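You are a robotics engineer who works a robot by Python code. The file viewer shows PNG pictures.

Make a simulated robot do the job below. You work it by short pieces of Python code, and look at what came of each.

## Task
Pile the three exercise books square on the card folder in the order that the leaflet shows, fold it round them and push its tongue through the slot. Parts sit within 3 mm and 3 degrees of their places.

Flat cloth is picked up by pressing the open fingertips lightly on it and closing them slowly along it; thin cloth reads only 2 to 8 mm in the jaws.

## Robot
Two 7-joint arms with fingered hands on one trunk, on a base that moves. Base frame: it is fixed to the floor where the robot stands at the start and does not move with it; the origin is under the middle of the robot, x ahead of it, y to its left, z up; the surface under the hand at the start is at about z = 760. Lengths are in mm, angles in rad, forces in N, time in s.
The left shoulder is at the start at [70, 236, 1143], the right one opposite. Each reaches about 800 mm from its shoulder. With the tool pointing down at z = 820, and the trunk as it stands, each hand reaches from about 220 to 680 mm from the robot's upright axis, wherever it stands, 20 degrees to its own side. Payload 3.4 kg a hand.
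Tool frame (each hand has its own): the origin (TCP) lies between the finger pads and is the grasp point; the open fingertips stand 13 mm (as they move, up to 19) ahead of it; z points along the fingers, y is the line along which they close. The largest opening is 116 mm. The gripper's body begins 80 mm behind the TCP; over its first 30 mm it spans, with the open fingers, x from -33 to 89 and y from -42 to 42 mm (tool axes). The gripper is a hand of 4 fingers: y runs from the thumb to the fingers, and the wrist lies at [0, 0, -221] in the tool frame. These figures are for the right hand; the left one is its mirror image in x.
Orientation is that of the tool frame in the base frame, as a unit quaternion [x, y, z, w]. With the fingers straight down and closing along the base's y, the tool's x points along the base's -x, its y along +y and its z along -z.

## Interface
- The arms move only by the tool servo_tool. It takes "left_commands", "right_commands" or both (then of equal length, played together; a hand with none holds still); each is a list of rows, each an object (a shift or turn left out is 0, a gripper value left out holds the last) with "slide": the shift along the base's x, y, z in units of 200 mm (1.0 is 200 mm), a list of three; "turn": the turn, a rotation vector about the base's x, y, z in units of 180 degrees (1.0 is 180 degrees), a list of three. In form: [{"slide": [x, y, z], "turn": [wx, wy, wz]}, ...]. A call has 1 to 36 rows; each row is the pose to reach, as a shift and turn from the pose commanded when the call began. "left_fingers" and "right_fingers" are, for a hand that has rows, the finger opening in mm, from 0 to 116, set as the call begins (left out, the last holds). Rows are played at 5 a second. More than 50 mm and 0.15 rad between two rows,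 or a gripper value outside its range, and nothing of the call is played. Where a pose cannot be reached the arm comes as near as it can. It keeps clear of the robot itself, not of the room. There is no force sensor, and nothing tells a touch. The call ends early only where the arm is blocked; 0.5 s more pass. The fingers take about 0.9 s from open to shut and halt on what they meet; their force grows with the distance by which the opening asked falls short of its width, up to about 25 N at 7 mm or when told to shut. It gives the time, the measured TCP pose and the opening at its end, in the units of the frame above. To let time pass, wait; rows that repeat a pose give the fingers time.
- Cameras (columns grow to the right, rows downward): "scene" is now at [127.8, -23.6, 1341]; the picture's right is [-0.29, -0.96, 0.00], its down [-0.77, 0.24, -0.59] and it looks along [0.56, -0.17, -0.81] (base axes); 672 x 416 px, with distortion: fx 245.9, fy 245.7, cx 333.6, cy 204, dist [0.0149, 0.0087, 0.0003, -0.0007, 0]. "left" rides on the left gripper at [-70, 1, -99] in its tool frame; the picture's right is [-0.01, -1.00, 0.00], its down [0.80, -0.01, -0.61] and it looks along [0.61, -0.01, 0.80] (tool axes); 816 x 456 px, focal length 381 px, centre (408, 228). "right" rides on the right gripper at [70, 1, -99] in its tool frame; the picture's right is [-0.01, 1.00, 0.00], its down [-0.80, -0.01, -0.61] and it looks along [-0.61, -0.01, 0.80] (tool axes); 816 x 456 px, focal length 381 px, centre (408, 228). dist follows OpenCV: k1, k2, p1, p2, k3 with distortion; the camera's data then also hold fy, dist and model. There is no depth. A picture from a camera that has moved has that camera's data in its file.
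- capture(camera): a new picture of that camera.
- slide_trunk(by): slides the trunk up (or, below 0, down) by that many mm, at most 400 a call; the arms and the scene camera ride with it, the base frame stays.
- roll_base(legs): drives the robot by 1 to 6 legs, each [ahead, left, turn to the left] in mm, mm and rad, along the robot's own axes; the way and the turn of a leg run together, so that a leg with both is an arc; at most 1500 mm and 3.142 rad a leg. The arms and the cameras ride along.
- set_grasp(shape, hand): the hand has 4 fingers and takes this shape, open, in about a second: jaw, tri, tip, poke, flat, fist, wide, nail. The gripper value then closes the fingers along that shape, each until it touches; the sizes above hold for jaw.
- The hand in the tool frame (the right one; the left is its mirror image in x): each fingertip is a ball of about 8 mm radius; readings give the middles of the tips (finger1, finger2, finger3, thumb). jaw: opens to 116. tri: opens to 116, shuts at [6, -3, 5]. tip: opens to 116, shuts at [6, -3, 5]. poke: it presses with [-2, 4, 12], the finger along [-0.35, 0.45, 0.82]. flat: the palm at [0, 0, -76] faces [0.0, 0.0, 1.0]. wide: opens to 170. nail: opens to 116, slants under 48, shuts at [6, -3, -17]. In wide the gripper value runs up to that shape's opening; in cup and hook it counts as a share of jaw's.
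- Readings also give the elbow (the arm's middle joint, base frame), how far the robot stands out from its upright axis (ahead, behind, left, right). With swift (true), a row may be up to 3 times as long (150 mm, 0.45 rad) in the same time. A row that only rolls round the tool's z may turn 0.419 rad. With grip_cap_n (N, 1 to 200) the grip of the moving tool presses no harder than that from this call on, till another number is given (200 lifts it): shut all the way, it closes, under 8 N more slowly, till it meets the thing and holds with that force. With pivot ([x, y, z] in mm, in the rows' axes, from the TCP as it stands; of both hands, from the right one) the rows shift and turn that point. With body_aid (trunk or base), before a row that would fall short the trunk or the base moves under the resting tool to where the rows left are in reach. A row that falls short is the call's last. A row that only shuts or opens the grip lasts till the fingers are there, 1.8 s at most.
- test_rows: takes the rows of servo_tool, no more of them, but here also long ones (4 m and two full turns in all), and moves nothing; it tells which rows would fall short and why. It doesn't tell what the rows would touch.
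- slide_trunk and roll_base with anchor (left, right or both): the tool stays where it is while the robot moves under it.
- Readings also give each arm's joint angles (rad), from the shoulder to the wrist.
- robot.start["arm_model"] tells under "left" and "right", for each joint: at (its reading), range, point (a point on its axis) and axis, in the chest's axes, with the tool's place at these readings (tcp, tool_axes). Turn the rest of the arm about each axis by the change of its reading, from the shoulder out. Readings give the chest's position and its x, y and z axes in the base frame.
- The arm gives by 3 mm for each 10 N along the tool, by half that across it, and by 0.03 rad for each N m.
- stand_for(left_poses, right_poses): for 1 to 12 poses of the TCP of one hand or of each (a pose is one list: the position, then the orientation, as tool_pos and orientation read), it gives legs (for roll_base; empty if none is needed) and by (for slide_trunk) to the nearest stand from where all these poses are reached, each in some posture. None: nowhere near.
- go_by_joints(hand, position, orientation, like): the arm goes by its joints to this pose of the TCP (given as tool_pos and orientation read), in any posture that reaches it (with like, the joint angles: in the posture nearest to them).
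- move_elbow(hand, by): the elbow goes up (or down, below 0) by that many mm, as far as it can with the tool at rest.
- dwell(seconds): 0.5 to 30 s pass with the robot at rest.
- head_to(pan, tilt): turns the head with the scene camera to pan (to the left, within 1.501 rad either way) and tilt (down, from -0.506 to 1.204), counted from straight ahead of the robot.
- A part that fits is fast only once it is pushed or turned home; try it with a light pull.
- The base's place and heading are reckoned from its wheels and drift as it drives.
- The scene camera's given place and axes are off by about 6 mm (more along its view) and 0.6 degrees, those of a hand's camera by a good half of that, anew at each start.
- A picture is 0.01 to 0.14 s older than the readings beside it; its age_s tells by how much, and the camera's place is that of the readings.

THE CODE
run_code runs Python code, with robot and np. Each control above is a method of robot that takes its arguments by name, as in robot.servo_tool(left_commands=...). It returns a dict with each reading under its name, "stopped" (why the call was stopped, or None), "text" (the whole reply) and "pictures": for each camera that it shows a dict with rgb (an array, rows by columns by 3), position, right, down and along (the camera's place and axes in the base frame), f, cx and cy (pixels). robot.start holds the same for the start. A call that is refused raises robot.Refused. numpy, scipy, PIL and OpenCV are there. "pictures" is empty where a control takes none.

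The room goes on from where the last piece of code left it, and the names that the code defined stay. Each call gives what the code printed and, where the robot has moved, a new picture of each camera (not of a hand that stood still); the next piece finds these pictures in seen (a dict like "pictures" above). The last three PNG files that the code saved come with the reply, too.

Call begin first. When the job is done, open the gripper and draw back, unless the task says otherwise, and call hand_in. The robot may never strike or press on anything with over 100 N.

Request:
begin()

```text
The code runs in /workdir/runs/start0.
time: 0.0
left_tool_pos: [558.2, 120.0, 992.9]
left_orientation: [0.0, 1.0, 0.001, -0.001]
left_gripper_width: 115.8
left_shape: jaw
left_fingertips: [[-19.4, 65.6, 5.1], [18.5, 66.0, 5.0], [18.9, -65.5, 5.2], [-18.7, -66.3, 4.6]]
left_joint angles: [1.501, 0.384, -1.213, 1.237, -1.749, 1.859, -0.754]
left_elbow: [335.8, 313.3, 1137.2]
right_tool_pos: [452.9, -282.2, 1018.4]
right_orientation: [0.0, 1.0, 0.0, 0.0]
right_gripper_width: 115.8
right_shape: jaw
right_fingertips: [[19.1, 65.7, 4.7], [-18.6, 65.7, 5.0], [-19.3, -66.4, 5.2], [19.0, -65.8, 5.0]]
right_joint angles: [1.285, 1.005, -0.909, 1.845, -1.614, 2.011, 2.349]
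right_elbow: [234.2, -455.5, 1114.6]
trunk travel left (down, up): [-650.0, 290.0]
robot x, y, heading: [1.4, -1.0, -0.001]
stands out: [654.0, 263.0, 388.0, 531.0]
chest position: [4.2, -1.3, 1144.3]
chest axes: [[1.0, 0.0, -0.0032], [0.0, 1.0, 0.0007], [0.0032, -0.0007, 1.0]]
head pan, tilt: [-0.298, 0.937]
at 0 s; pictures: scene, right, left
```

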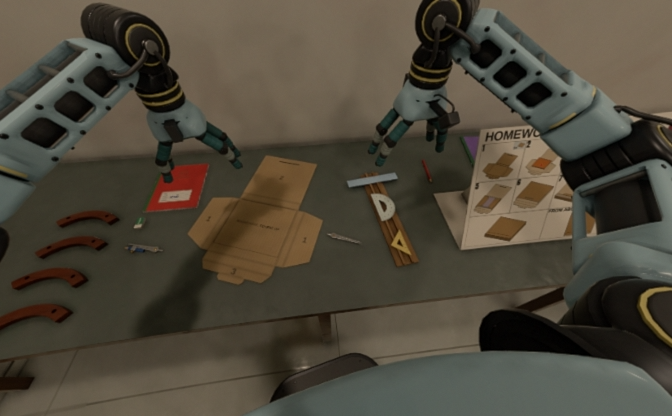

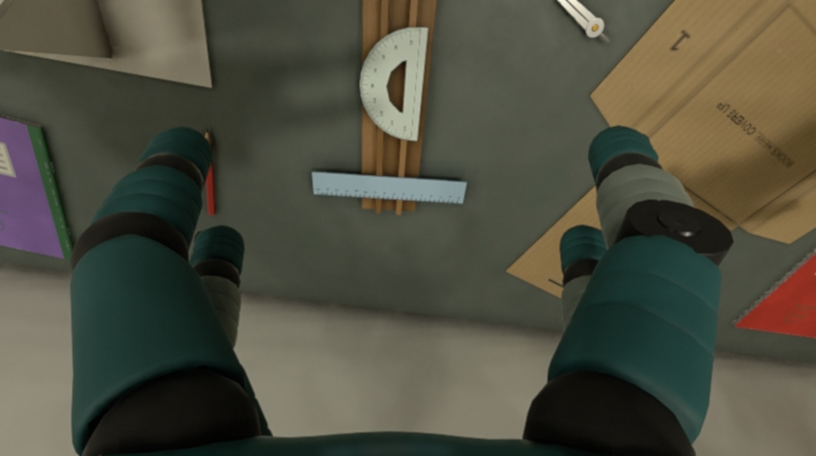

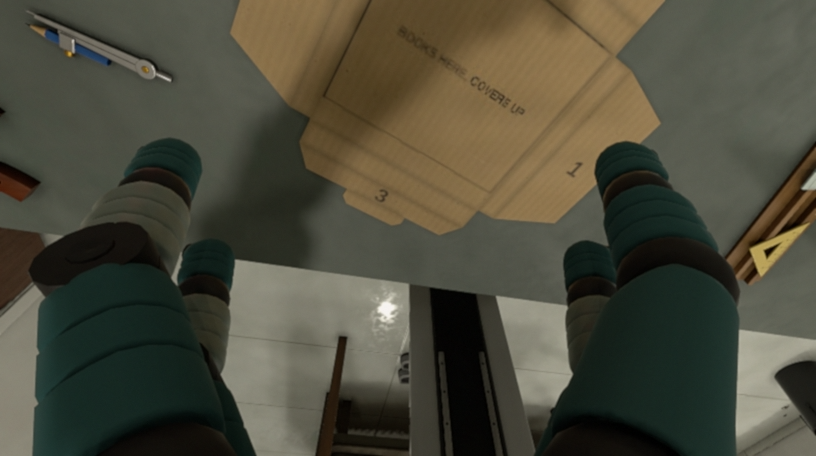

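```python
from PIL import Image
import cv2, json
print(robot.start.keys())
for k,v in robot.start.items():
    if k not in('pictures','text'): print(k, v)
for k,p in robot.start['pictures'].items():
    print(k,{a:(b if a!='rgb' else b.shape) for a,b in p.items()})
im=Image.fromarray(robot.start['pictures']['scene']['rgb'])
im.resize((im.width*2,im.height*2),Image.LANCZOS).save('s.png')
im.crop((420,110,620,270)).resize((1200,960),Image.LANCZOS).save('l.png')
```

```text
dict_keys(['stopped', 'text', 'time', 'left_tool_pos', 'left_orientation', 'left_gripper_width', 'left_shape', 'left_fingertips', 'left_joint angles', 'left_elbow', 'right_tool_pos', 'right_orientation', 'right_gripper_width', 'right_shape', 'right_fingertips', 'right_joint angles', 'right_elbow', 'trunk travel left (down, up)', 'robot x, y, heading', 'stands out', 'chest position', 'chest axes', 'head pan, tilt', 'pictures', 'arm_model'])
stopped None
time 0.0
left_tool_pos [558.2, 120.0, 992.9]
left_orientation [0.0, 1.0, 0.001, -0.001]
left_gripper_width 115.8
left_shape jaw
left_fingertips [[-19.4, 65.6, 5.1], [18.5, 66.0, 5.0], [18.9, -65.5, 5.2], [-18.7, -66.3, 4.6]]
left_joint angles [1.501, 0.384, -1.213, 1.237, -1.749, 1.859, -0.754]
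left_elbow [335.8, 313.3, 1137.2]
right_tool_pos [452.9, -282.2, 1018.4]
right_orientation [0.0, 1.0, 0.0, 0.0]
right_gripper_width 115.8
right_shape jaw
right_fingertips [[19.1, 65.7, 4.7], [-18.6, 65.7, 5.0], [-19.3, -66.4, 5.2], [19.0, -65.8, 5.0]]
right_joint angles [1.285, 1.005, -0.909, 1.845, -1.614, 2.011, 2.349]
right_elbow [234.2, -455.5, 1114.6]
trunk travel left (down, up) [-650.0, 290.0]
robot x, y, heading [1.4, -1.0, -0.001]
stands out [654.0, 263.0, 388.0, 531.0]
chest position [4.2, -1.3, 1144.3]
chest axes [[1.0, 0.0, -0.0032], [0.0, 1.0, 0.0007], [0.0032, -0.0007, 1.0]]
head pan, tilt [-0.298, 0.937]
arm_model {'left': {'at': [1.50029, 0.38397, -1.21318, 1.23744, -1.74847, 1.85878, -0.75468], 'range': [[-1.15192, 2.96706], [-0.40143, 2.56563], [-2.56563, 2.56563], [0.03491, 2.51327], [-2.86234, 2.86234], [-2.00713, 2.00713], [-3.00197, 3.00197]], 'point': [[66.4, 170.0, 0.2], [66.4, 236.9, 0.1], [142.3, 267.6, -5.0], [330.1, 314.5, -7.6], [415.4, 265.0, 15.6], [550.7, 120.9, 75.0], [551.0, 120.9, 20.0]], 'axis': [[0.0, -1.0, 0.0007], [0.0672, 0.0007, 0.9977], [-0.9251, -0.3745, 0.0626], [0.0678, -0.3252, -0.9432], [-0.6557, 0.698, -0.2878], [0.7281, 0.6855, 0.0034], [-0.0052, 0.0005, 1.0]], 'slides': [False, False, False, False, False, False, False], 'tcp': [551.8, 120.8, -146.5], 'tool_axes': [[-1.0, -0.0005, -0.0052], [-0.0005, 1.0, -0.0005], [0.0052, -0.0005, -1.0]]}, 'right': {'at': [1.28456, 1.00496, -0.90984, 1.84481, -1.61443, 2.01044, 2.34956], 'range': [[-1.15192, 2.96706], [-0.40143, 2.56563], [-2.56563, 2.56563], [0.03491, 2.51327], [-2.86234, 2.86234], [-2.00713, 2.00713], [-3.00197, 3.00197]], 'point': [[66.4, -168.4, 0.4], [66.4, -235.3, 0.5], [108.6, -304.5, -11.8], [230.4, -454.0, -28.7], [313.3, -412.2, 11.9], [445.7, -281.0, 100.3], [446.0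, -281.0, 45.3]], 'axis': [[0.0, -1.0, 0.0007], [-0.2792, -0.0007, -0.9602], [0.5148, -0.8442, -0.1491], [-0.2771, -0.3285, 0.903], [0.6417, 0.6361, 0.4284], [-0.7023, 0.7118, -0.0049], [0.0056, -0.0013, -1.0]], 'slides': [False, False, False, False, False, False, False], 'tcp': [447.0, -281.3, -121.1], 'tool_axes': [[-1.0, 0.0001, -0.0056], [0.0001, 1.0, -0.0013], [0.0056, -0.0013, -1.0]]}}
scene {'position': array([ 127.8,  -23.6, 1341. ]), 'right': array([-2.934e-01, -9.560e-01,  2.000e-04]), 'down': array([-0.772 ,  0.2367, -0.5899]), 'along': array([ 0.5639, -0.1732, -0.8075]), 'f': 245.9, 'cx': 333.6, 'cy': 204.0, 'fy': 245.7, 'dist': array([ 0.0149,  0.0087,  0.0003, -0.0007,  0.    ]), 'model': 'radial', 'age_s': 0.019, 'rgb': (416, 672, 3)}
right {'position': array([ 384. , -281.3, 1118.6]), 'right': array([ 0.0099,  1.    , -0.0012]), 'down': array([ 0.7959, -0.0072,  0.6054]), 'along': array([ 0.6053, -0.0069, -0.7959]), 'f': 380.7, 'cx': 408.0, 'cy': 228.0, 'age_s': 0.044, 'rgb': (456, 816, 3)}
left {'position': array([ 628.3,  120.4, 1093.9]), 'right': array([ 9.6e-03, -1.0e+00, -4.0e-04]), 'down': array([-0.7935, -0.0079,  0.6086]), 'along': array([-0.6085, -0.0054, -0.7935]), 'f': 380.7, 'cx': 408.0, 'cy': 228.0, 'age_s': 0.044, 'rgb': (456, 816, 3)}
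at 0 s; pictures: s.png, l.png
```

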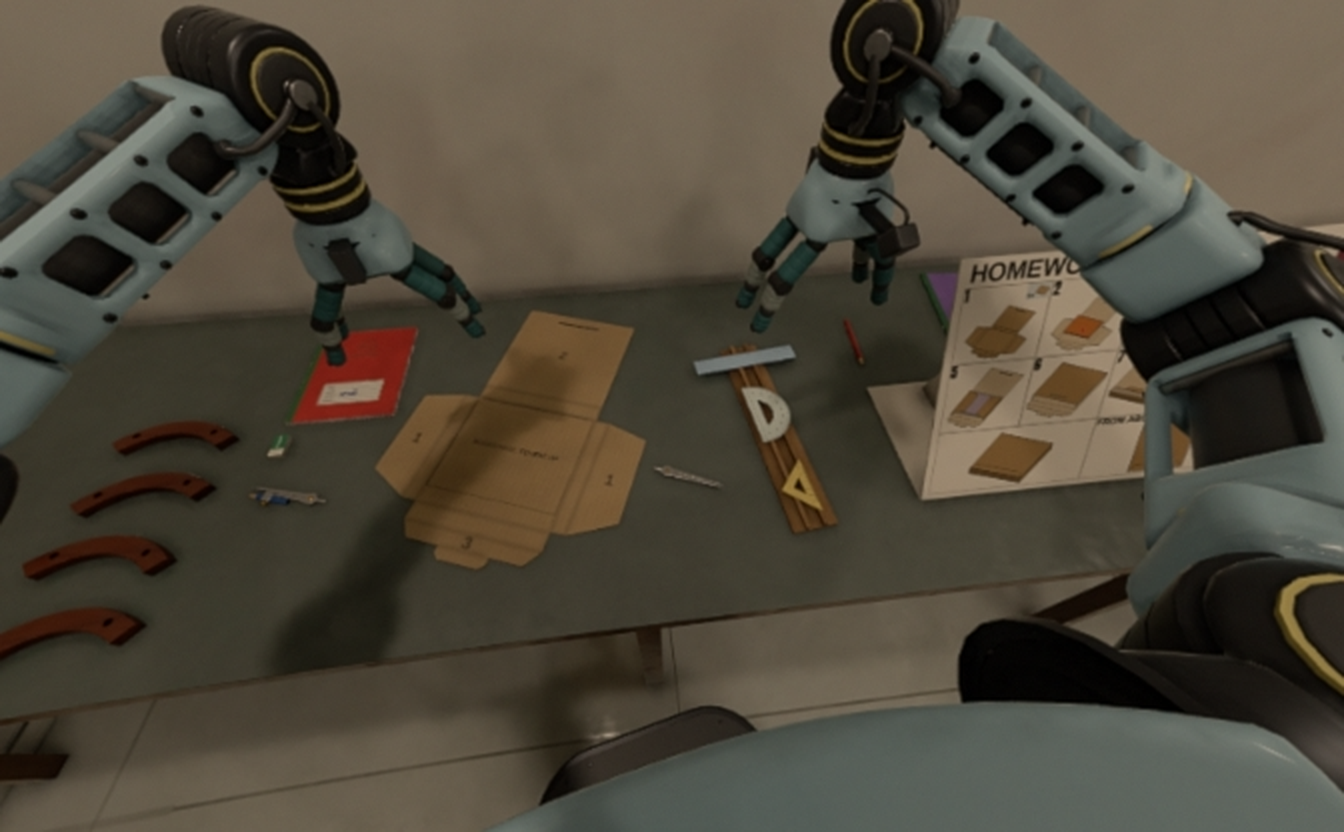

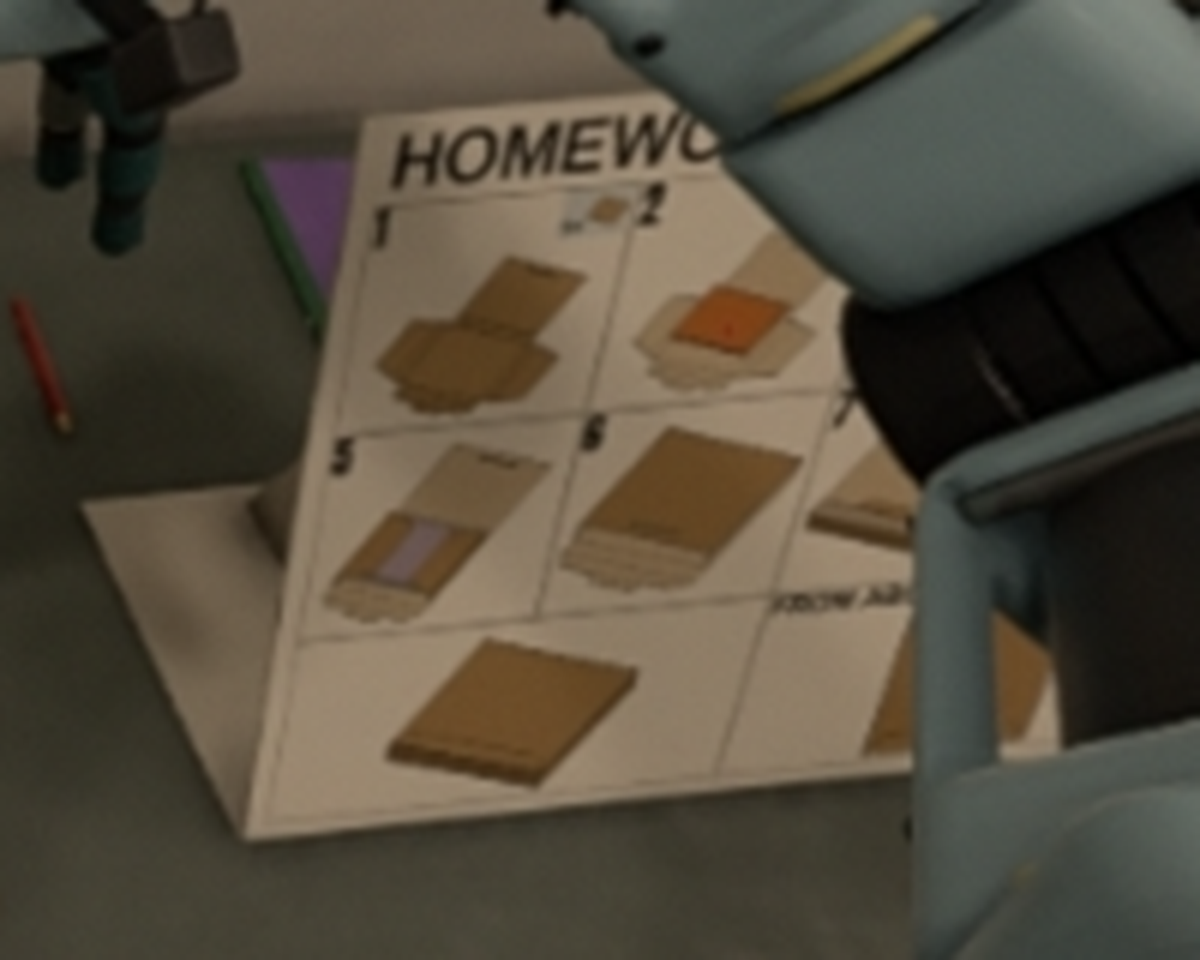

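```python
from scipy.spatial.transform import Rotation as Rot
import time
LIB = r'''
import numpy as np, cv2
from PIL import Image, ImageDraw
from scipy.spatial.transform import Rotation as Rot
def camR(p): return np.array([p['right'],p['down'],p['along']],float).T
def Kmat(p): return np.array([[p['f'],0,p['cx']],[0,p.get('fy',p['f']),p['cy']],[0,0,1.]])
def dcoef(p): return np.array(p['dist'],float) if p.get('dist') is not None else np.zeros(5)
def ray(p,uv):
    uv=np.array(uv,float).reshape(-1,1,2)
    n=cv2.undistortPoints(uv,Kmat(p),dcoef(p)).reshape(-1,2)
    d=np.c_[n,np.ones(len(n))]@camR(p).T
    return d/np.linalg.norm(d,axis=1,keepdims=True)
def bp(p,uv,z=760.):
    d=ray(p,uv); o=np.array(p['position'],float)
    t=(z-o[2])/d[:,2]
    r=o+d*t[:,None]
    return r[0] if np.ndim(uv)==1 else r
def proj(p,P):
    P=np.array(P,float); one=P.ndim==1; P=P.reshape(-1,3)
    c=(P-np.array(p['position']))@camR(p)
    x=c[:,0]/c[:,2]; y=c[:,1]/c[:,2]
    k1,k2,p1,p2,k3=dcoef(p)
    r2=x*x+y*y; f=1+k1*r2+k2*r2*r2+k3*r2**3
    xd=x*f+2*p1*x*y+p2*(r2+2*x*x); yd=y*f+p1*(r2+2*y*y)+2*p2*x*y
    uv=np.c_[p['f']*xd+p['cx'],p.get('fy',p['f'])*yd+p['cy']]
    uv[c[:,2]<=1]=-1e4
    return uv[0] if one else uv
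def tri(ps,uvs):
    A=np.zeros((3,3));b=np.zeros(3)
    for p,uv in zip(ps,uvs):
        d=ray(p,uv)[0]; M=np.eye(3)-np.outer(d,d); A+=M; b+=M@np.array(p['position'])
    X=np.linalg.solve(A,b)
    return X,[np.round(proj(p,X)-uv,1) for p,uv in zip(ps,uvs)]
def ortho(p,x0,x1,y0,y1,z=760.,s=2.,grid=50,name=None,gain=1.):
    # up = +x, left = +y
    H=int((x1-x0)*s);W=int((y1-y0)*s)
    xs=x1-(np.arange(H)+.5)/s; ys=y1-(np.arange(W)+.5)/s
    X,Y=np.meshgrid(xs,ys,indexing='ij')
    uv=proj(p,np.c_[X.ravel(),Y.ravel(),np.full(X.size,z)]).astype(np.float32)
    im=cv2.remap(p['rgb'],uv[:,0].reshape(H,W),uv[:,1].reshape(H,W),cv2.INTER_CUBIC)
    im=np.clip(im*gain,0,255).astype(np.uint8)
    if grid:
        I=Image.fromarray(im).convert('RGBA');O=Image.new('RGBA',I.size,(0,0,0,0));d=ImageDraw.Draw(O)
        for x in np.arange(np.ceil(x0/grid)*grid,x1,grid):
            r=(x1-x)*s; d.line([0,r,W,r],fill=(0,255,255,70)); d.text((2,r),str(int(x)),fill=(255,255,0,255))
        for y in np.arange(np.ceil(y0/grid)*grid,y1,grid):
            c=(y1-y)*s; d.line([c,0,c,H],fill=(0,255,255,70)); d.text((c+2,2),str(int(y)),fill=(255,255,0,255))
        im=np.array(Image.alpha_composite(I,O).convert('RGB'))
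    if name: Image.fromarray(im).save(name)
    return im
def crop(p,box,k,name,gain=1.,ticks=0):
    rgb=p['rgb'] if isinstance(p,dict) else p
    im=Image.fromarray(np.clip(rgb*float(gain),0,255).astype(np.uint8)).crop(box)
    im=im.resize((int(im.width*k),int(im.height*k)),Image.BICUBIC)
    if ticks:
        I=im.convert('RGBA');O=Image.new('RGBA',I.size,(0,0,0,0));d=ImageDraw.Draw(O)
        for u in range(int(np.ceil(box[0]/ticks)*ticks),box[2],ticks):
            c=(u+.5-box[0])*k; d.line([c,0,c,im.height],fill=(0,255,255,50)); d.text((c+2,2),str(u),fill=(255,255,0,255))
        for v in range(int(np.ceil(box[1]/ticks)*ticks),box[3],ticks):
            c=(v+.5-box[1])*k; d.line([0,c,im.width,c],fill=(0,255,255,50)); d.text((2,c+2),str(v),fill=(255,255,0,255))
        im=Image.alpha_composite(I,O).convert('RGB')
    im.save(name)
'''
exec(LIB)
S=dict(robot.start)
def upd(r):
    for k,v in r.items():
        if k not in('pictures',): S[k]=v
    return r
r=upd(robot.head_to(pan=0.5,tilt=0.9)); print(r['text']); pL=r['pictures'].get('scene') or robot.capture(camera='scene')['pictures']['scene']
crop(pL,(0,0,672,416),2,'a.png',1.3)
r=upd(robot.head_to(pan=-1.0,tilt=0.8)); pR=r['pictures'].get('scene') or robot.capture(camera='scene')['pictures']['scene']
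crop(pR,(0,0,672,416),2,'b.png',1.3)
ortho(robot.start['pictures']['scene'],100,900,-900,600,s=1,grid=100,name='c.png',gain=1.4);
```

```text
time: 1.5
left_tool_pos: [558.2, 120.4, 992.6]
left_orientation: [0.0, 1.0, 0.001, -0.001]
left_gripper_width: 115.8
left_shape: jaw
left_fingertips: [[-19.4, 65.6, 5.1], [18.5, 66.0, 5.0], [18.9, -65.5, 5.2], [-18.7, -66.3, 4.6]]
left_joint angles: [1.501, 0.384, -1.213, 1.237, -1.749, 1.859, -0.756]
left_elbow: [335.8, 313.3, 1137.2]
right_tool_pos: [453.2, -282.7, 1018.7]
right_orientation: [0.0, 1.0, 0.0, -0.001]
right_gripper_width: 115.8
right_shape: jaw
right_fingertips: [[19.1, 65.7, 4.7], [-18.6, 65.7, 5.0], [-19.3, -66.4, 5.2], [19.0, -65.8, 5.0]]
right_joint angles: [1.285, 1.005, -0.909, 1.841, -1.614, 2.011, 2.347]
right_elbow: [237.0, -455.3, 1111.0]
trunk travel left (down, up): [-650.0, 290.0]
robot x, y, heading: [1.4, -1.0, -0.001]
stands out: [654.0, 263.0, 388.0, 531.0]
chest position: [4.2, -1.3, 1144.3]
chest axes: [[1.0, 0.0, -0.0032], [0.0, 1.0, 0.0007], [0.0032, -0.0007, 1.0]]
head pan, tilt: [0.499, 0.901]
at 4 s; pictures: scene, a.png, b.png, c.png
```

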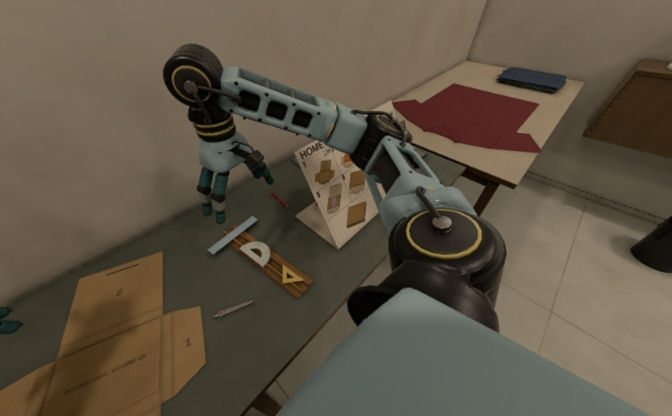

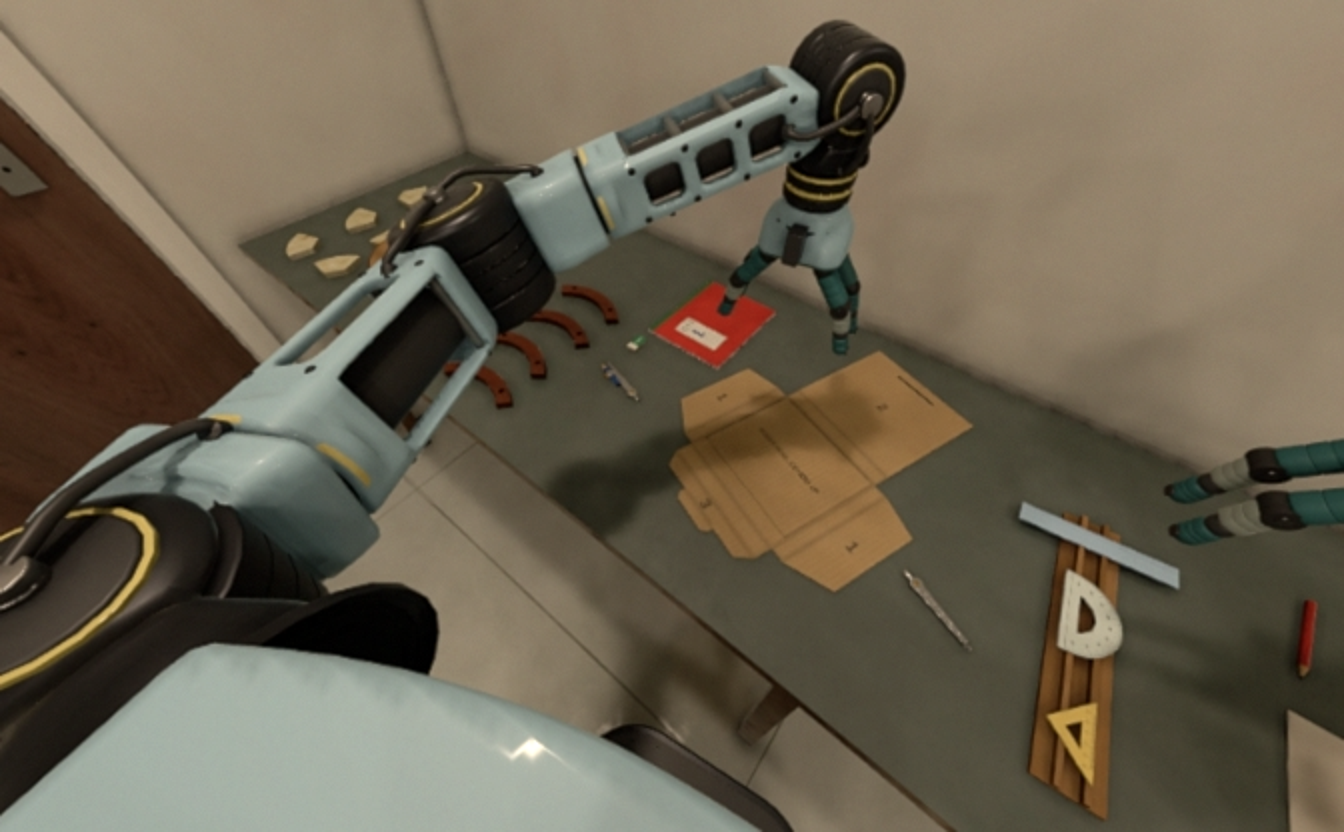

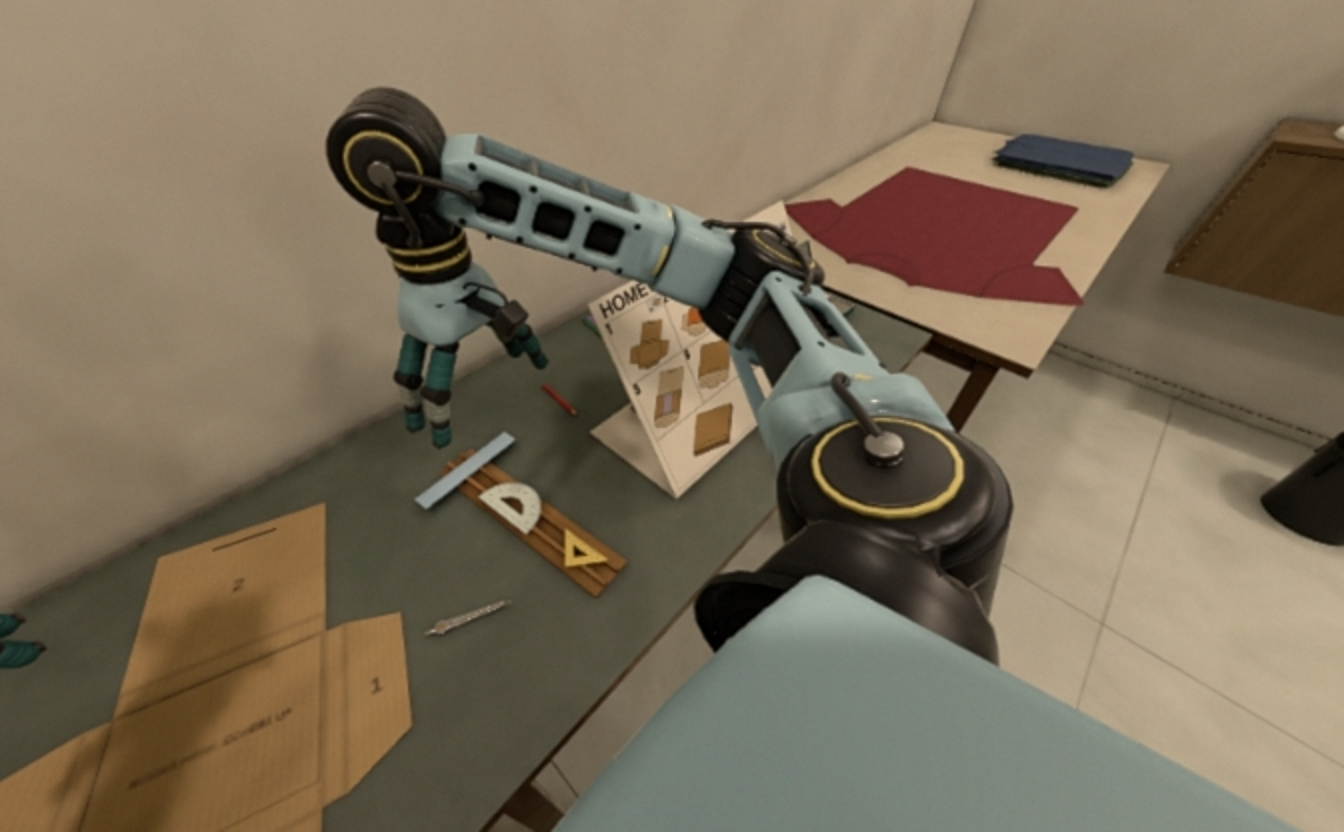

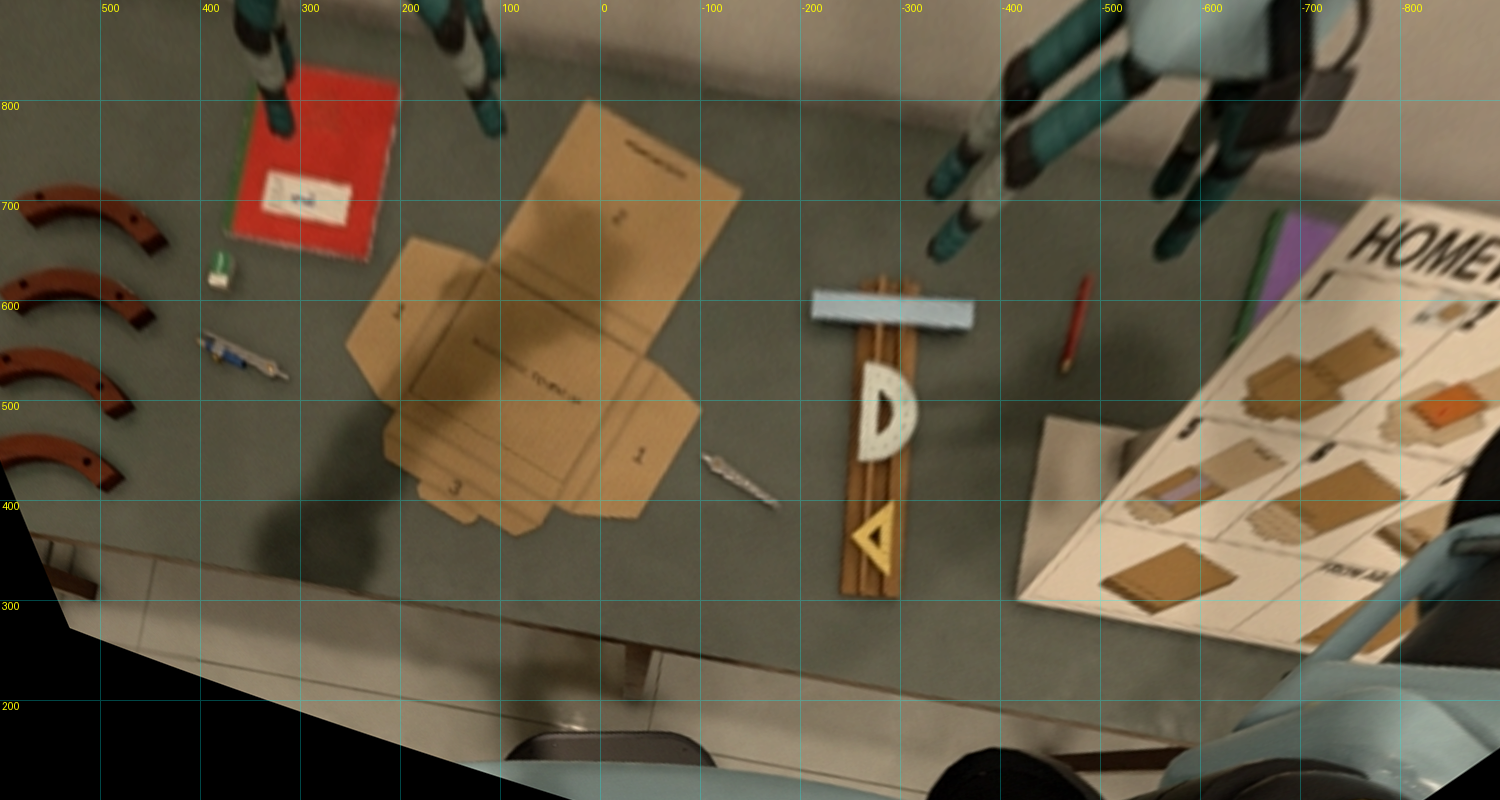

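```python
LIB2 = r'''
def Rq(q): return Rot.from_quat(q)
CMD={}
def sync(h=None):
    for k in ([h] if h else ['left','right']):
        CMD[k]=(np.array(S[k+'_tool_pos'],float),Rq(S[k+'_orientation']))
def meas(h): return np.array(S[h+'_tool_pos'],float),Rq(S[h+'_orientation'])
def Rdown(yaw_deg=0.):
    return Rot.from_euler('z',yaw_deg,degrees=True)*Rot.from_quat([0,1,0,0])
def Raxes(z,y):
    z=np.array(z,float);z/=np.linalg.norm(z);y=np.array(y,float);y=y-z*(y@z);y/=np.linalg.norm(y)
    return Rot.from_matrix(np.c_[np.cross(y,z),y,z])
def interp(p0,R0,wps,step=30.,astep=0.12):
    out=[]
    for w in wps:
        p1=np.array(w[0],float);R1=w[1] if w[1] is not None else R0
        st=w[2] if len(w)>2 else step
        rv=(R1*R0.inv()).as_rotvec()
        n=max(1,int(np.ceil(np.linalg.norm(p1-p0)/st-1e-6)),int(np.ceil(np.linalg.norm(rv)/astep-1e-6)))
        for i in range(1,n+1):
            out.append((p0+(p1-p0)*i/n,Rot.from_rotvec(rv*i/n)*R0))
        p0,R0=p1,R1
    return out
def torows(h,poses):
    p0,R0=CMD[h]
    return [{'slide':((p-p0)/200).tolist(),'turn':((R*R0.inv()).as_rotvec()/np.pi).tolist()} for p,R in poses]
PIC={}
def play(L=None,R=None,lf=None,rf=None,quiet=False,**kw):
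    seqs={k:list(v) for k,v in (('left',L),('right',R)) if v is not None}
    n=max(len(v) for v in seqs.values())
    for k in seqs: seqs[k]+= [seqs[k][-1]]*(n-len(seqs[k]))
    r=None
    for i in range(0,n,36):
        a=dict(kw)
        for k in seqs: a[k+'_commands']=torows(k,seqs[k][i:i+36])
        if lf is not None: a['left_fingers']=float(lf)
        if rf is not None: a['right_fingers']=float(rf)
        r=upd(robot.servo_tool(**a)); PIC.update(r['pictures'])
        for k in seqs: CMD[k]=seqs[k][i:i+36][-1]
        if r['stopped']:
            print('STOPPED:',r['stopped'])
            for k in seqs: sync(k)
            break
    if not quiet:
        for k in seqs:
            p,Rm=meas(k); print(k,'at',p,'err',np.round(p-seqs[k][-1][0],1),'rot err',np.round(np.degrees((Rm*seqs[k][-1][1].inv()).as_rotvec()),1),'w',S[k+'_gripper_width'],'t',S['time'])
    return r
def path(h,wps,step=30.,astep=0.12): return interp(*CMD[h],wps,step,astep)
def mv(h,p=None,R=None,f=None,step=30.,astep=0.12,hold=0,**kw):
    p=CMD[h][0] if p is None else p
    ps=path(h,[(p,R)],step,astep); ps+=[ps[-1]]*hold
    return play(L=ps,lf=f,**kw) if h=='left' else play(R=ps,rf=f,**kw)
def mvs(h,wps,f=None,step=30.,astep=0.12,hold=0,**kw):
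    ps=path(h,wps,step,astep); ps+=[ps[-1]]*hold
    return play(L=ps,lf=f,**kw) if h=='left' else play(R=ps,rf=f,**kw)
def test(h,wps):
    ps=interp(*CMD[h],wps,200,0.7)
    r=robot.test_rows(**{h+'_commands':torows(h,ps)})
    return r['text']
def cap(c):
    r=robot.capture(camera=c); PIC.update(r['pictures']); return r['pictures'][c]
def st():
    for k in ['left_tool_pos','left_orientation','left_gripper_width','left_joint angles','left_elbow','right_tool_pos','right_orientation','right_gripper_width','right_joint angles','right_elbow','robot x, y, heading','chest position','trunk travel left (down, up)','stands out','time']: print(k,S[k])
'''
exec(LIB2)
np.set_printoptions(precision=3,suppress=True)
sync()
p0=robot.start['pictures']['scene']
print(tri([p0,pR],[(481,129),(294,152)]), tri([p0,pR],[(461,250),(338,249)]))
print(test('right',[((200,-500,1080),Rdown(-12))]))
print(test('right',[((220,-540,1080),Rot.from_euler('z',-12,degrees=True)*Rot.from_euler('y',-15,degrees=True)*Rdown())]))
```

```text
(array([ 440.636, -432.859, 1024.209]), [array([-0.1,  0.5]), array([-0.2, -0.4])]) (array([ 281.23 , -378.333,  818.514]), [array([ 0. , -0.1]), array([0.1, 0.1])])
every row is in reach
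right fingertips at the last pose, as now bent (base frame): [[194.0, -431.0, 1076.0], [231.0, -439.0, 1076.0], [204.0, -568.0, 1076.0], [167.0, -560.0, 1076.0]]
every row is in reach
right fingertips at the last pose, as now bent (base frame): [[216.0, -471.0, 1071.0], [252.0, -479.0, 1081.0], [225.0, -608.0, 1081.0], [189.0, -600.0, 1071.0]]
at 4 s; pictures: scene
```

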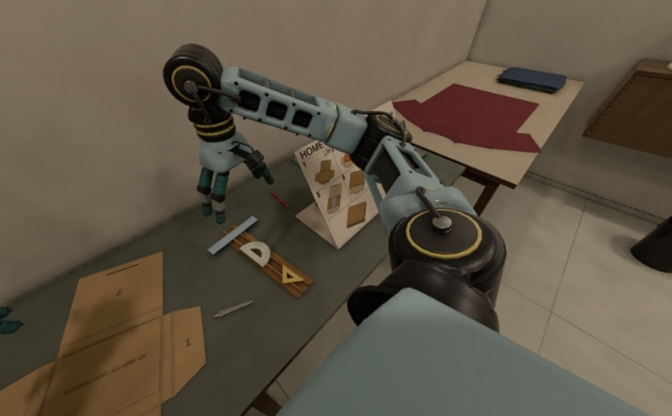

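```python
r=mvs('right',[((330,-300,1090),Rdown(0)),((200,-520,1090),Rdown(-12))],step=40)
st()
crop(PIC['right'],(0,0,816,456),1.8,'a.png',1.2)
```

```text
right at [ 308.1 -335.4 1092.4] err [108.1 184.6   2.4] rot err [-0.1 -0.1  9.9] w 115.8 t 6.7
left_tool_pos [558.1, 119.7, 992.9]
left_orientation [0.0, 1.0, 0.001, -0.001]
left_gripper_width 115.8
left_joint angles [1.454, 0.379, -1.18, 1.243, -1.794, 1.862, -0.761]
left_elbow [331.8, 310.6, 1133.5]
right_tool_pos [308.1, -335.4, 1092.4]
right_orientation [0.018, 1.0, -0.001, 0.001]
right_gripper_width 115.8
right_joint angles [1.599, 1.55, -0.995, 2.262, -1.162, 2.019, 2.41]
right_elbow [100.3, -509.8, 1173.8]
robot x, y, heading [1.4, -1.0, -0.001]
chest position [3.0, -1.3, 1155.0]
trunk travel left (down, up) [-650.0, 290.0]
stands out [654.0, 263.0, 387.0, 575.0]
time 6.7
Traceback (most recent call last):
  File "code4", line 4, in <module>
    crop(PIC['right'],(0,0,816,456),1.8,'a.png',1.2)
         ~~~^^^^^^^^^
KeyError: 'right'
at 7 s; pictures: scene, right
```

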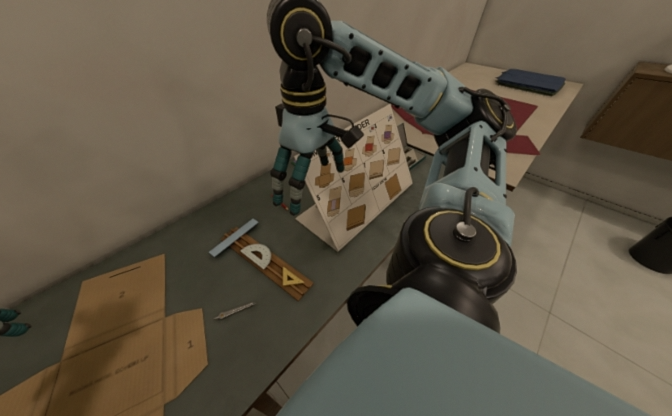

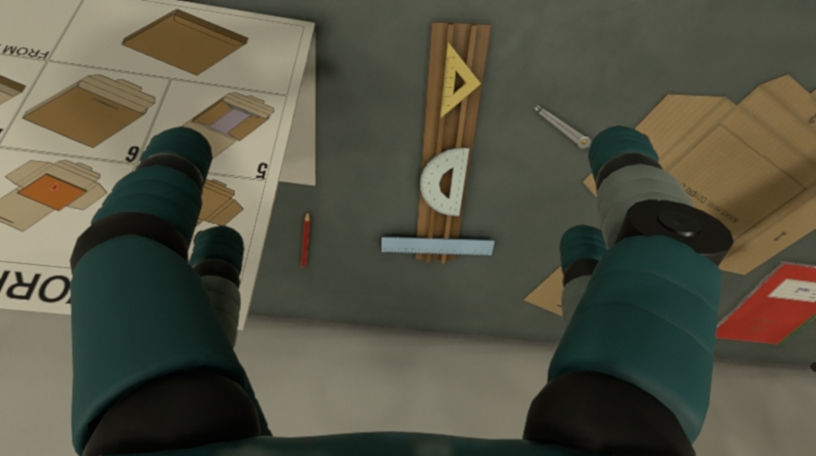

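```python
print(r['text']); print(r.keys()); print(r['pictures'].keys())
```

```text
time: 6.7
left_tool_pos: [558.1, 119.7, 992.9]
left_orientation: [0.0, 1.0, 0.001, -0.001]
left_gripper_width: 115.8
left_shape: jaw
left_fingertips: [[-19.4, 65.6, 5.1], [18.5, 66.0, 5.0], [18.9, -65.5, 5.2], [-18.7, -66.3, 4.6]]
left_joint angles: [1.454, 0.379, -1.18, 1.243, -1.794, 1.862, -0.761]
left_elbow: [331.8, 310.6, 1133.5]
right_tool_pos: [308.1, -335.4, 1092.4]
right_orientation: [0.018, 1.0, -0.001, 0.001]
right_gripper_width: 115.8
right_shape: jaw
right_fingertips: [[19.1, 65.7, 4.7], [-18.6, 65.7, 5.0], [-19.3, -66.4, 5.2], [19.0, -65.8, 5.0]]
right_joint angles: [1.599, 1.55, -0.995, 2.262, -1.162, 2.019, 2.41]
right_elbow: [100.3, -509.8, 1173.8]
right hand out of reach, approached as far as the arm can: row 6 (row 6: joint 6 at its end (1 is at the shoulder); short by 31.0 mm and 0.017 rad)
right joints allow a turn about the tool's z of: [0.524, -5.411]
trunk travel left (down, up): [-650.0, 290.0]
robot x, y, heading: [1.4, -1.0, -0.001]
stands out: [654.0, 263.0, 387.0, 575.0]
chest position: [3.0, -1.3, 1155.0]
chest axes: [[1.0, 0.0, -0.0025], [0.0, 1.0, 0.001], [0.0025, -0.001, 1.0]]
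head pan, tilt: [-1.0, 0.799]
dict_keys(['stopped', 'text', 'time', 'left_tool_pos', 'left_orientation', 'left_gripper_width', 'left_shape', 'left_fingertips', 'left_joint angles', 'left_elbow', 'right_tool_pos', 'right_orientation', 'right_gripper_width', 'right_shape', 'right_fingertips', 'right_joint angles', 'right_elbow', 'right hand out of reach, approached as far as the arm can', "right joints allow a turn about the tool's z of", 'trunk travel left (down, up)', 'robot x, y, heading', 'stands out', 'chest position', 'chest axes', 'head pan, tilt', 'pictures'])
dict_keys([])
at 7 s; pictures: none, as the robot has not moved
```

```python
LIB2=LIB2.replace("""        if r['stopped']:
            print('STOPPED:',r['stopped'])""","""        bad=[(k,v) for k,v in r.items() if 'reach' in k or 'block' in k or 'short' in k]
        extra=[(k,v) for k,v in r.items() if k not in robot.start and 'allow a turn' not in k]
        if extra: print('EXTRA',extra)
        if r['stopped'] or bad:
            print('STOPPED:',r['stopped'])""")
exec(LIB2); sync()
upd(robot.slide_trunk(by=120)); sync(); st()
Rv=Rot.from_euler('z',-12,degrees=True)*Rot.from_euler('y',-15,degrees=True)*Rdown()
print(test('right',[((200,-400,1150),Rv),((190,-520,1080),Rv)]))
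```

```text
left_tool_pos [558.6, 119.8, 1113.1]
left_orientation [0.0, 1.0, 0.001, -0.001]
left_gripper_width 115.8
left_joint angles [1.461, 0.38, -1.187, 1.241, -1.785, 1.859, -0.761]
left_elbow [334.4, 312.6, 1257.3]
right_tool_pos [307.6, -334.4, 1211.6]
right_orientation [0.018, 1.0, -0.001, 0.001]
right_gripper_width 115.8
right_joint angles [1.981, 1.552, -1.377, 2.26, -1.157, 2.016, 2.41]
right_elbow [98.1, -510.5, 1289.2]
robot x, y, heading [1.4, -1.0, -0.001]
chest position [3.2, -2.0, 1273.7]
trunk travel left (down, up) [-782.0, 158.0]
stands out [654.0, 263.0, 388.0, 575.0]
time 8.7
right hand would fall short: row 1, 2 (row 1: joint 4 at its end (1 is at the shoulder); short by 69.0 mm and 0.157 rad; another posture of the arm reaches the last pose; with body_aid the robot looks for a place from which the rows are in reach)
right fingertips at the last pose, as now bent (base frame): [[186.0, -452.0, 1071.0], [222.0, -460.0, 1081.0], [195.0, -589.0, 1080.0], [159.0, -581.0, 1070.0]]
at 9 s; pictures: scene, right, left
```

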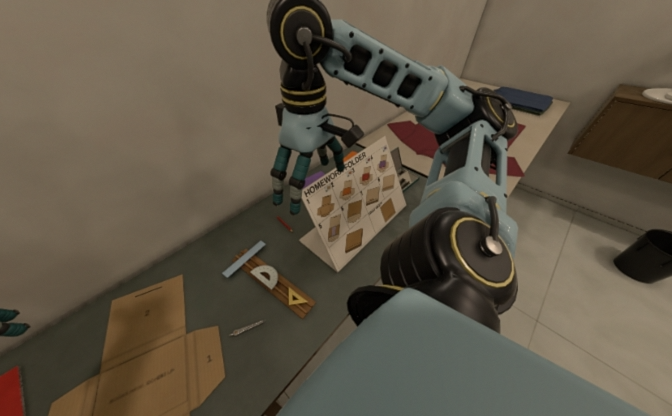

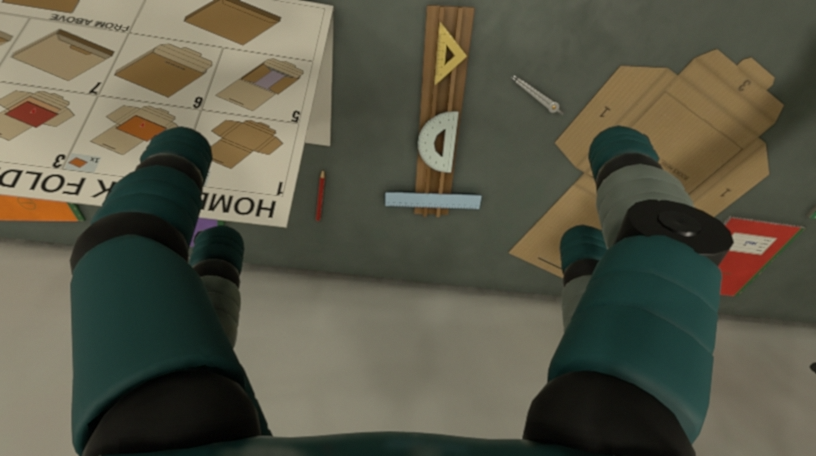

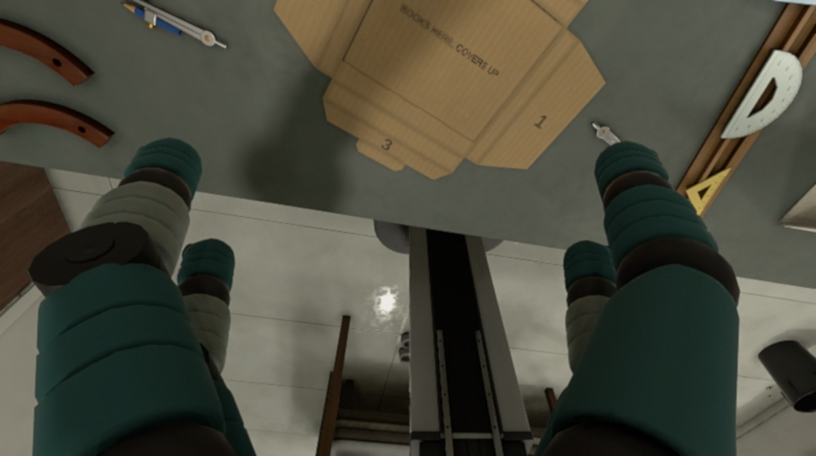

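```python
wp=[((290,-480,1170),Rdown(-10)),((240,-600,1120),Rdown(-10))]
print(test('right',wp))
r=mvs('right',wp,step=40)
p=cap('right'); leaf1=p
Image.fromarray(p['rgb'][::-1,::-1]).resize((1632,912),Image.BICUBIC).save('a.png')
```

```text
right hand would fall short: row 1, 2 (row 1: joint 6 at its end (1 is at the shoulder); short by 151.0 mm and 0.14 rad; another posture of the arm reaches the last pose; with body_aid the robot looks for a place from which the rows are in reach)
right fingertips at the last pose, as now bent (base frame): [[232.0, -532.0, 1115.0], [270.0, -539.0, 1116.0], [247.0, -669.0, 1115.0], [209.0, -662.0, 1115.0]]
EXTRA [('right hand out of reach, approached as far as the arm can', 'row 1 (row 1: joint 6 at its end (1 is at the shoulder); short by 37.0 mm and 0.035 rad)')]
STOPPED: None
right at [ 307.5 -335.4 1211. ] err [ 67.5 264.6  91. ] rot err [-0.1 -0.1  7.9] w 115.8 t 9.2
at 9 s; pictures: scene, a.png
```

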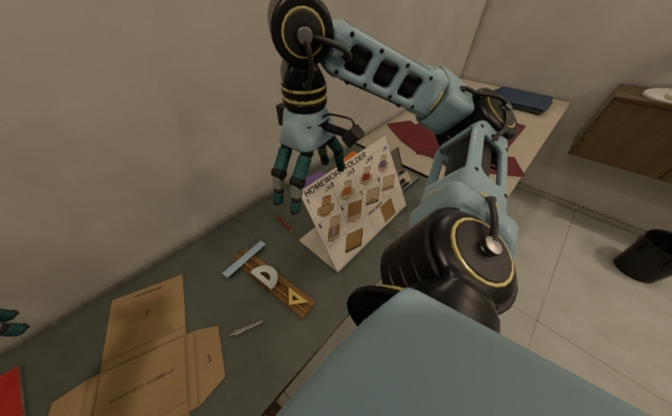

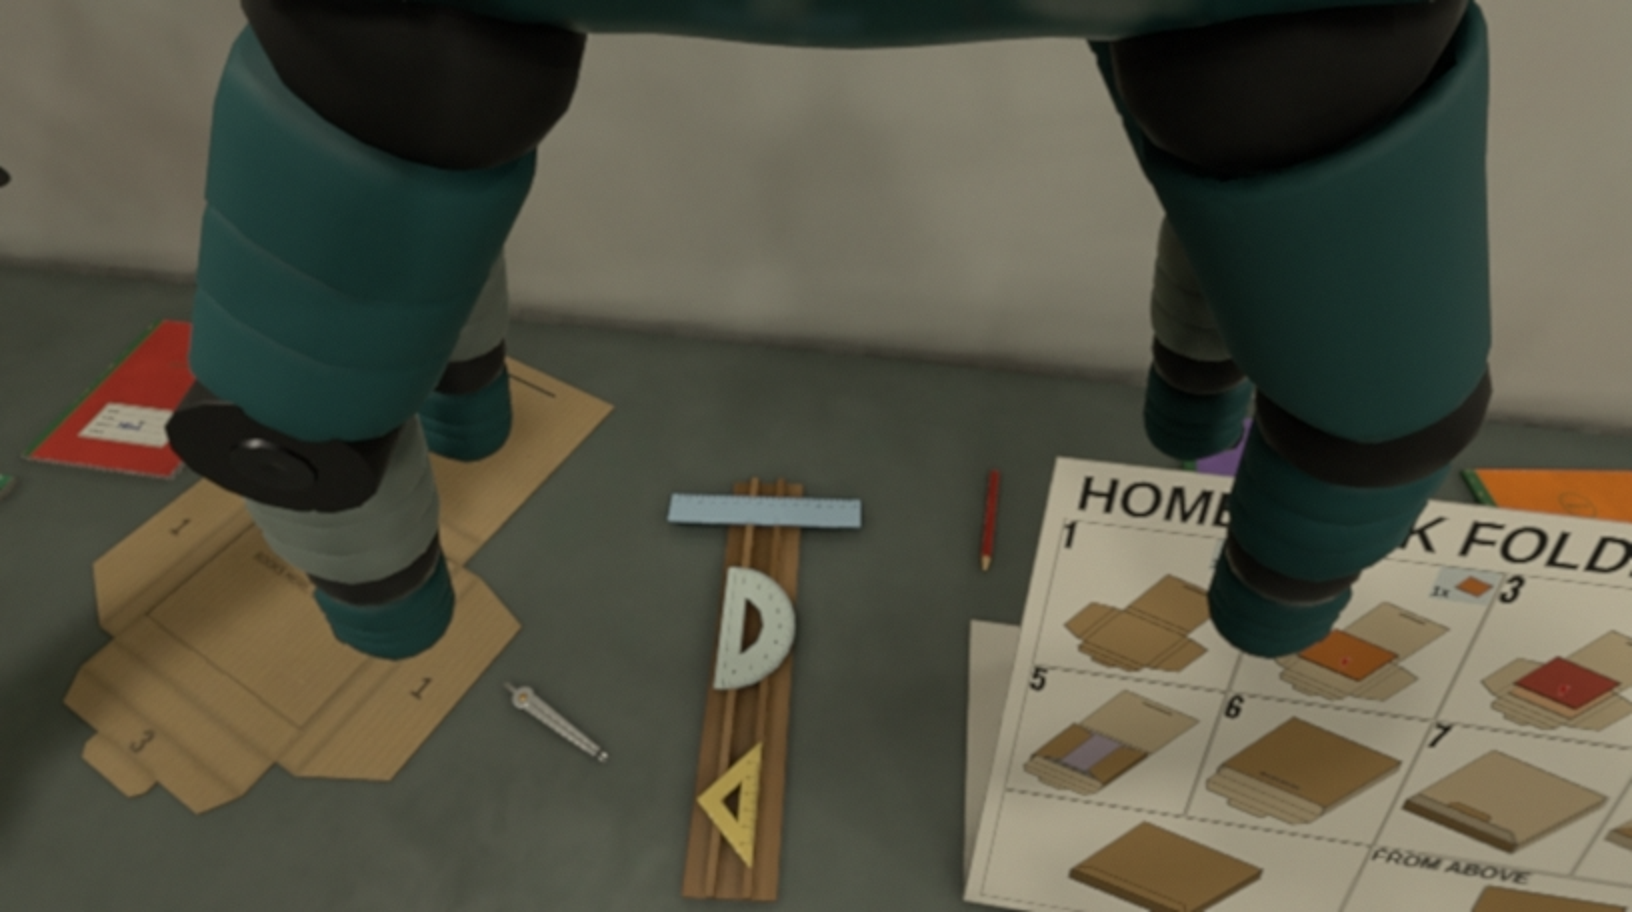

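```python
LIB3=r'''
AM=robot.start['arm_model']
def fk(h,q,frames=False):
    m=AM[h]; Rt=np.eye(3); t=np.zeros(3); pts=[]
    for i in range(7):
        a=np.array(m['axis'][i]);a=a/np.linalg.norm(a);p=np.array(m['point'][i])
        pts.append(Rt@p+t)
        Ri=Rot.from_rotvec(a*(q[i]-m['at'][i])).as_matrix()
        t=Rt@(p-Ri@p)+t; Rt=Rt@Ri
    tcp=Rt@np.array(m['tcp'])+t; A=Rt@np.array(m['tool_axes']).T
    C=np.array(S['chest axes']).T; c=np.array(S['chest position'])
    if frames: return C@tcp+c,Rot.from_matrix(C@A),np.array([C@p+c for p in pts])
    return C@tcp+c,Rot.from_matrix(C@A)
from scipy.optimize import least_squares
def ik(h,p,R,q0=None,w=0.5):
    rg=np.array(AM[h]['range']); q0=np.array(S[h+'_joint angles'] if q0 is None else q0,float)
    q0=np.clip(q0,rg[:,0]+.021,rg[:,1]-.021)
    def f(q):
        a,b=fk(h,q); return np.r_[a-p,300*(b*R.inv()).as_rotvec(),w*(q-q0)]
    s=least_squares(f,q0,bounds=(rg[:,0]+.02,rg[:,1]-.02))
    return s.x,np.linalg.norm(s.fun[:6])
def lean(yaw,pitch=0,roll=0,spin=0):
    # pitch>0: fingers point outward (+x after yaw); roll>0: fingers point to +y; spin about own axis
    return Rot.from_euler('z',yaw,degrees=True)*Rot.from_euler('y',-pitch,degrees=True)*Rot.from_euler('x',roll,degrees=True)*Rdown(spin)
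'''
exec(LIB3)
print(fk('right',S['right_joint angles'])[0],S['right_tool_pos'])
for wp in ([((320,-335,1120),lean(-5,5)),((260,-560,1110),lean(-10,5))],
           [((320,-335,1120),lean(-5,5)),((260,-560,1110),lean(-10,5)),((200,-590,1060),lean(-10,10))]):
    print(test('right',wp))
```

```text
[ 304.023 -336.187 1212.972] [307.5, -335.4, 1211.0]
every row is in reach
right fingertips at the last pose, as now bent (base frame): [[253.0, -492.0, 1104.0], [290.0, -498.0, 1108.0], [267.0, -628.0, 1107.0], [230.0, -622.0, 1104.0]]
every row is in reach
right fingertips at the last pose, as now bent (base frame): [[193.0, -522.0, 1053.0], [230.0, -529.0, 1059.0], [207.0, -659.0, 1059.0], [170.0, -652.0, 1052.0]]
at 9 s; pictures: scene
```

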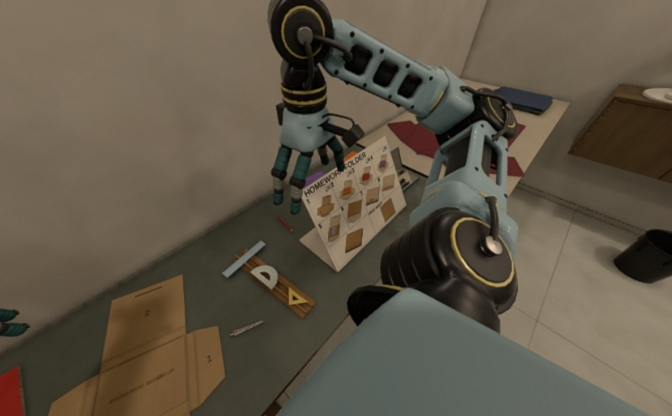

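```python
r=mvs('right',[((320,-335,1120),lean(-5,5)),((260,-560,1110),lean(-10,5))],step=40)
leaf1=cap('right')
Image.fromarray(leaf1['rgb'][::-1,::-1]).resize((1632,912),Image.BICUBIC).save('a.png')
r=mvs('right',[((200,-590,1060),lean(-10,20))],step=40)
leaf2=cap('right')
Image.fromarray(leaf2['rgb'][::-1,::-1]).resize((1632,912),Image.BICUBIC).save('b.png')
```

```text
right at [ 259.7 -561.7 1109.6] err [-0.3 -1.7 -0.4] rot err [0.3 0.  0. ] w 115.8 t 11.6
right at [ 199.8 -592.  1061.4] err [-0.2 -2.   1.4] rot err [ 0.2 -0.   0.2] w 115.8 t 12.8
at 13 s; pictures: scene, right, a.png, b.png
```

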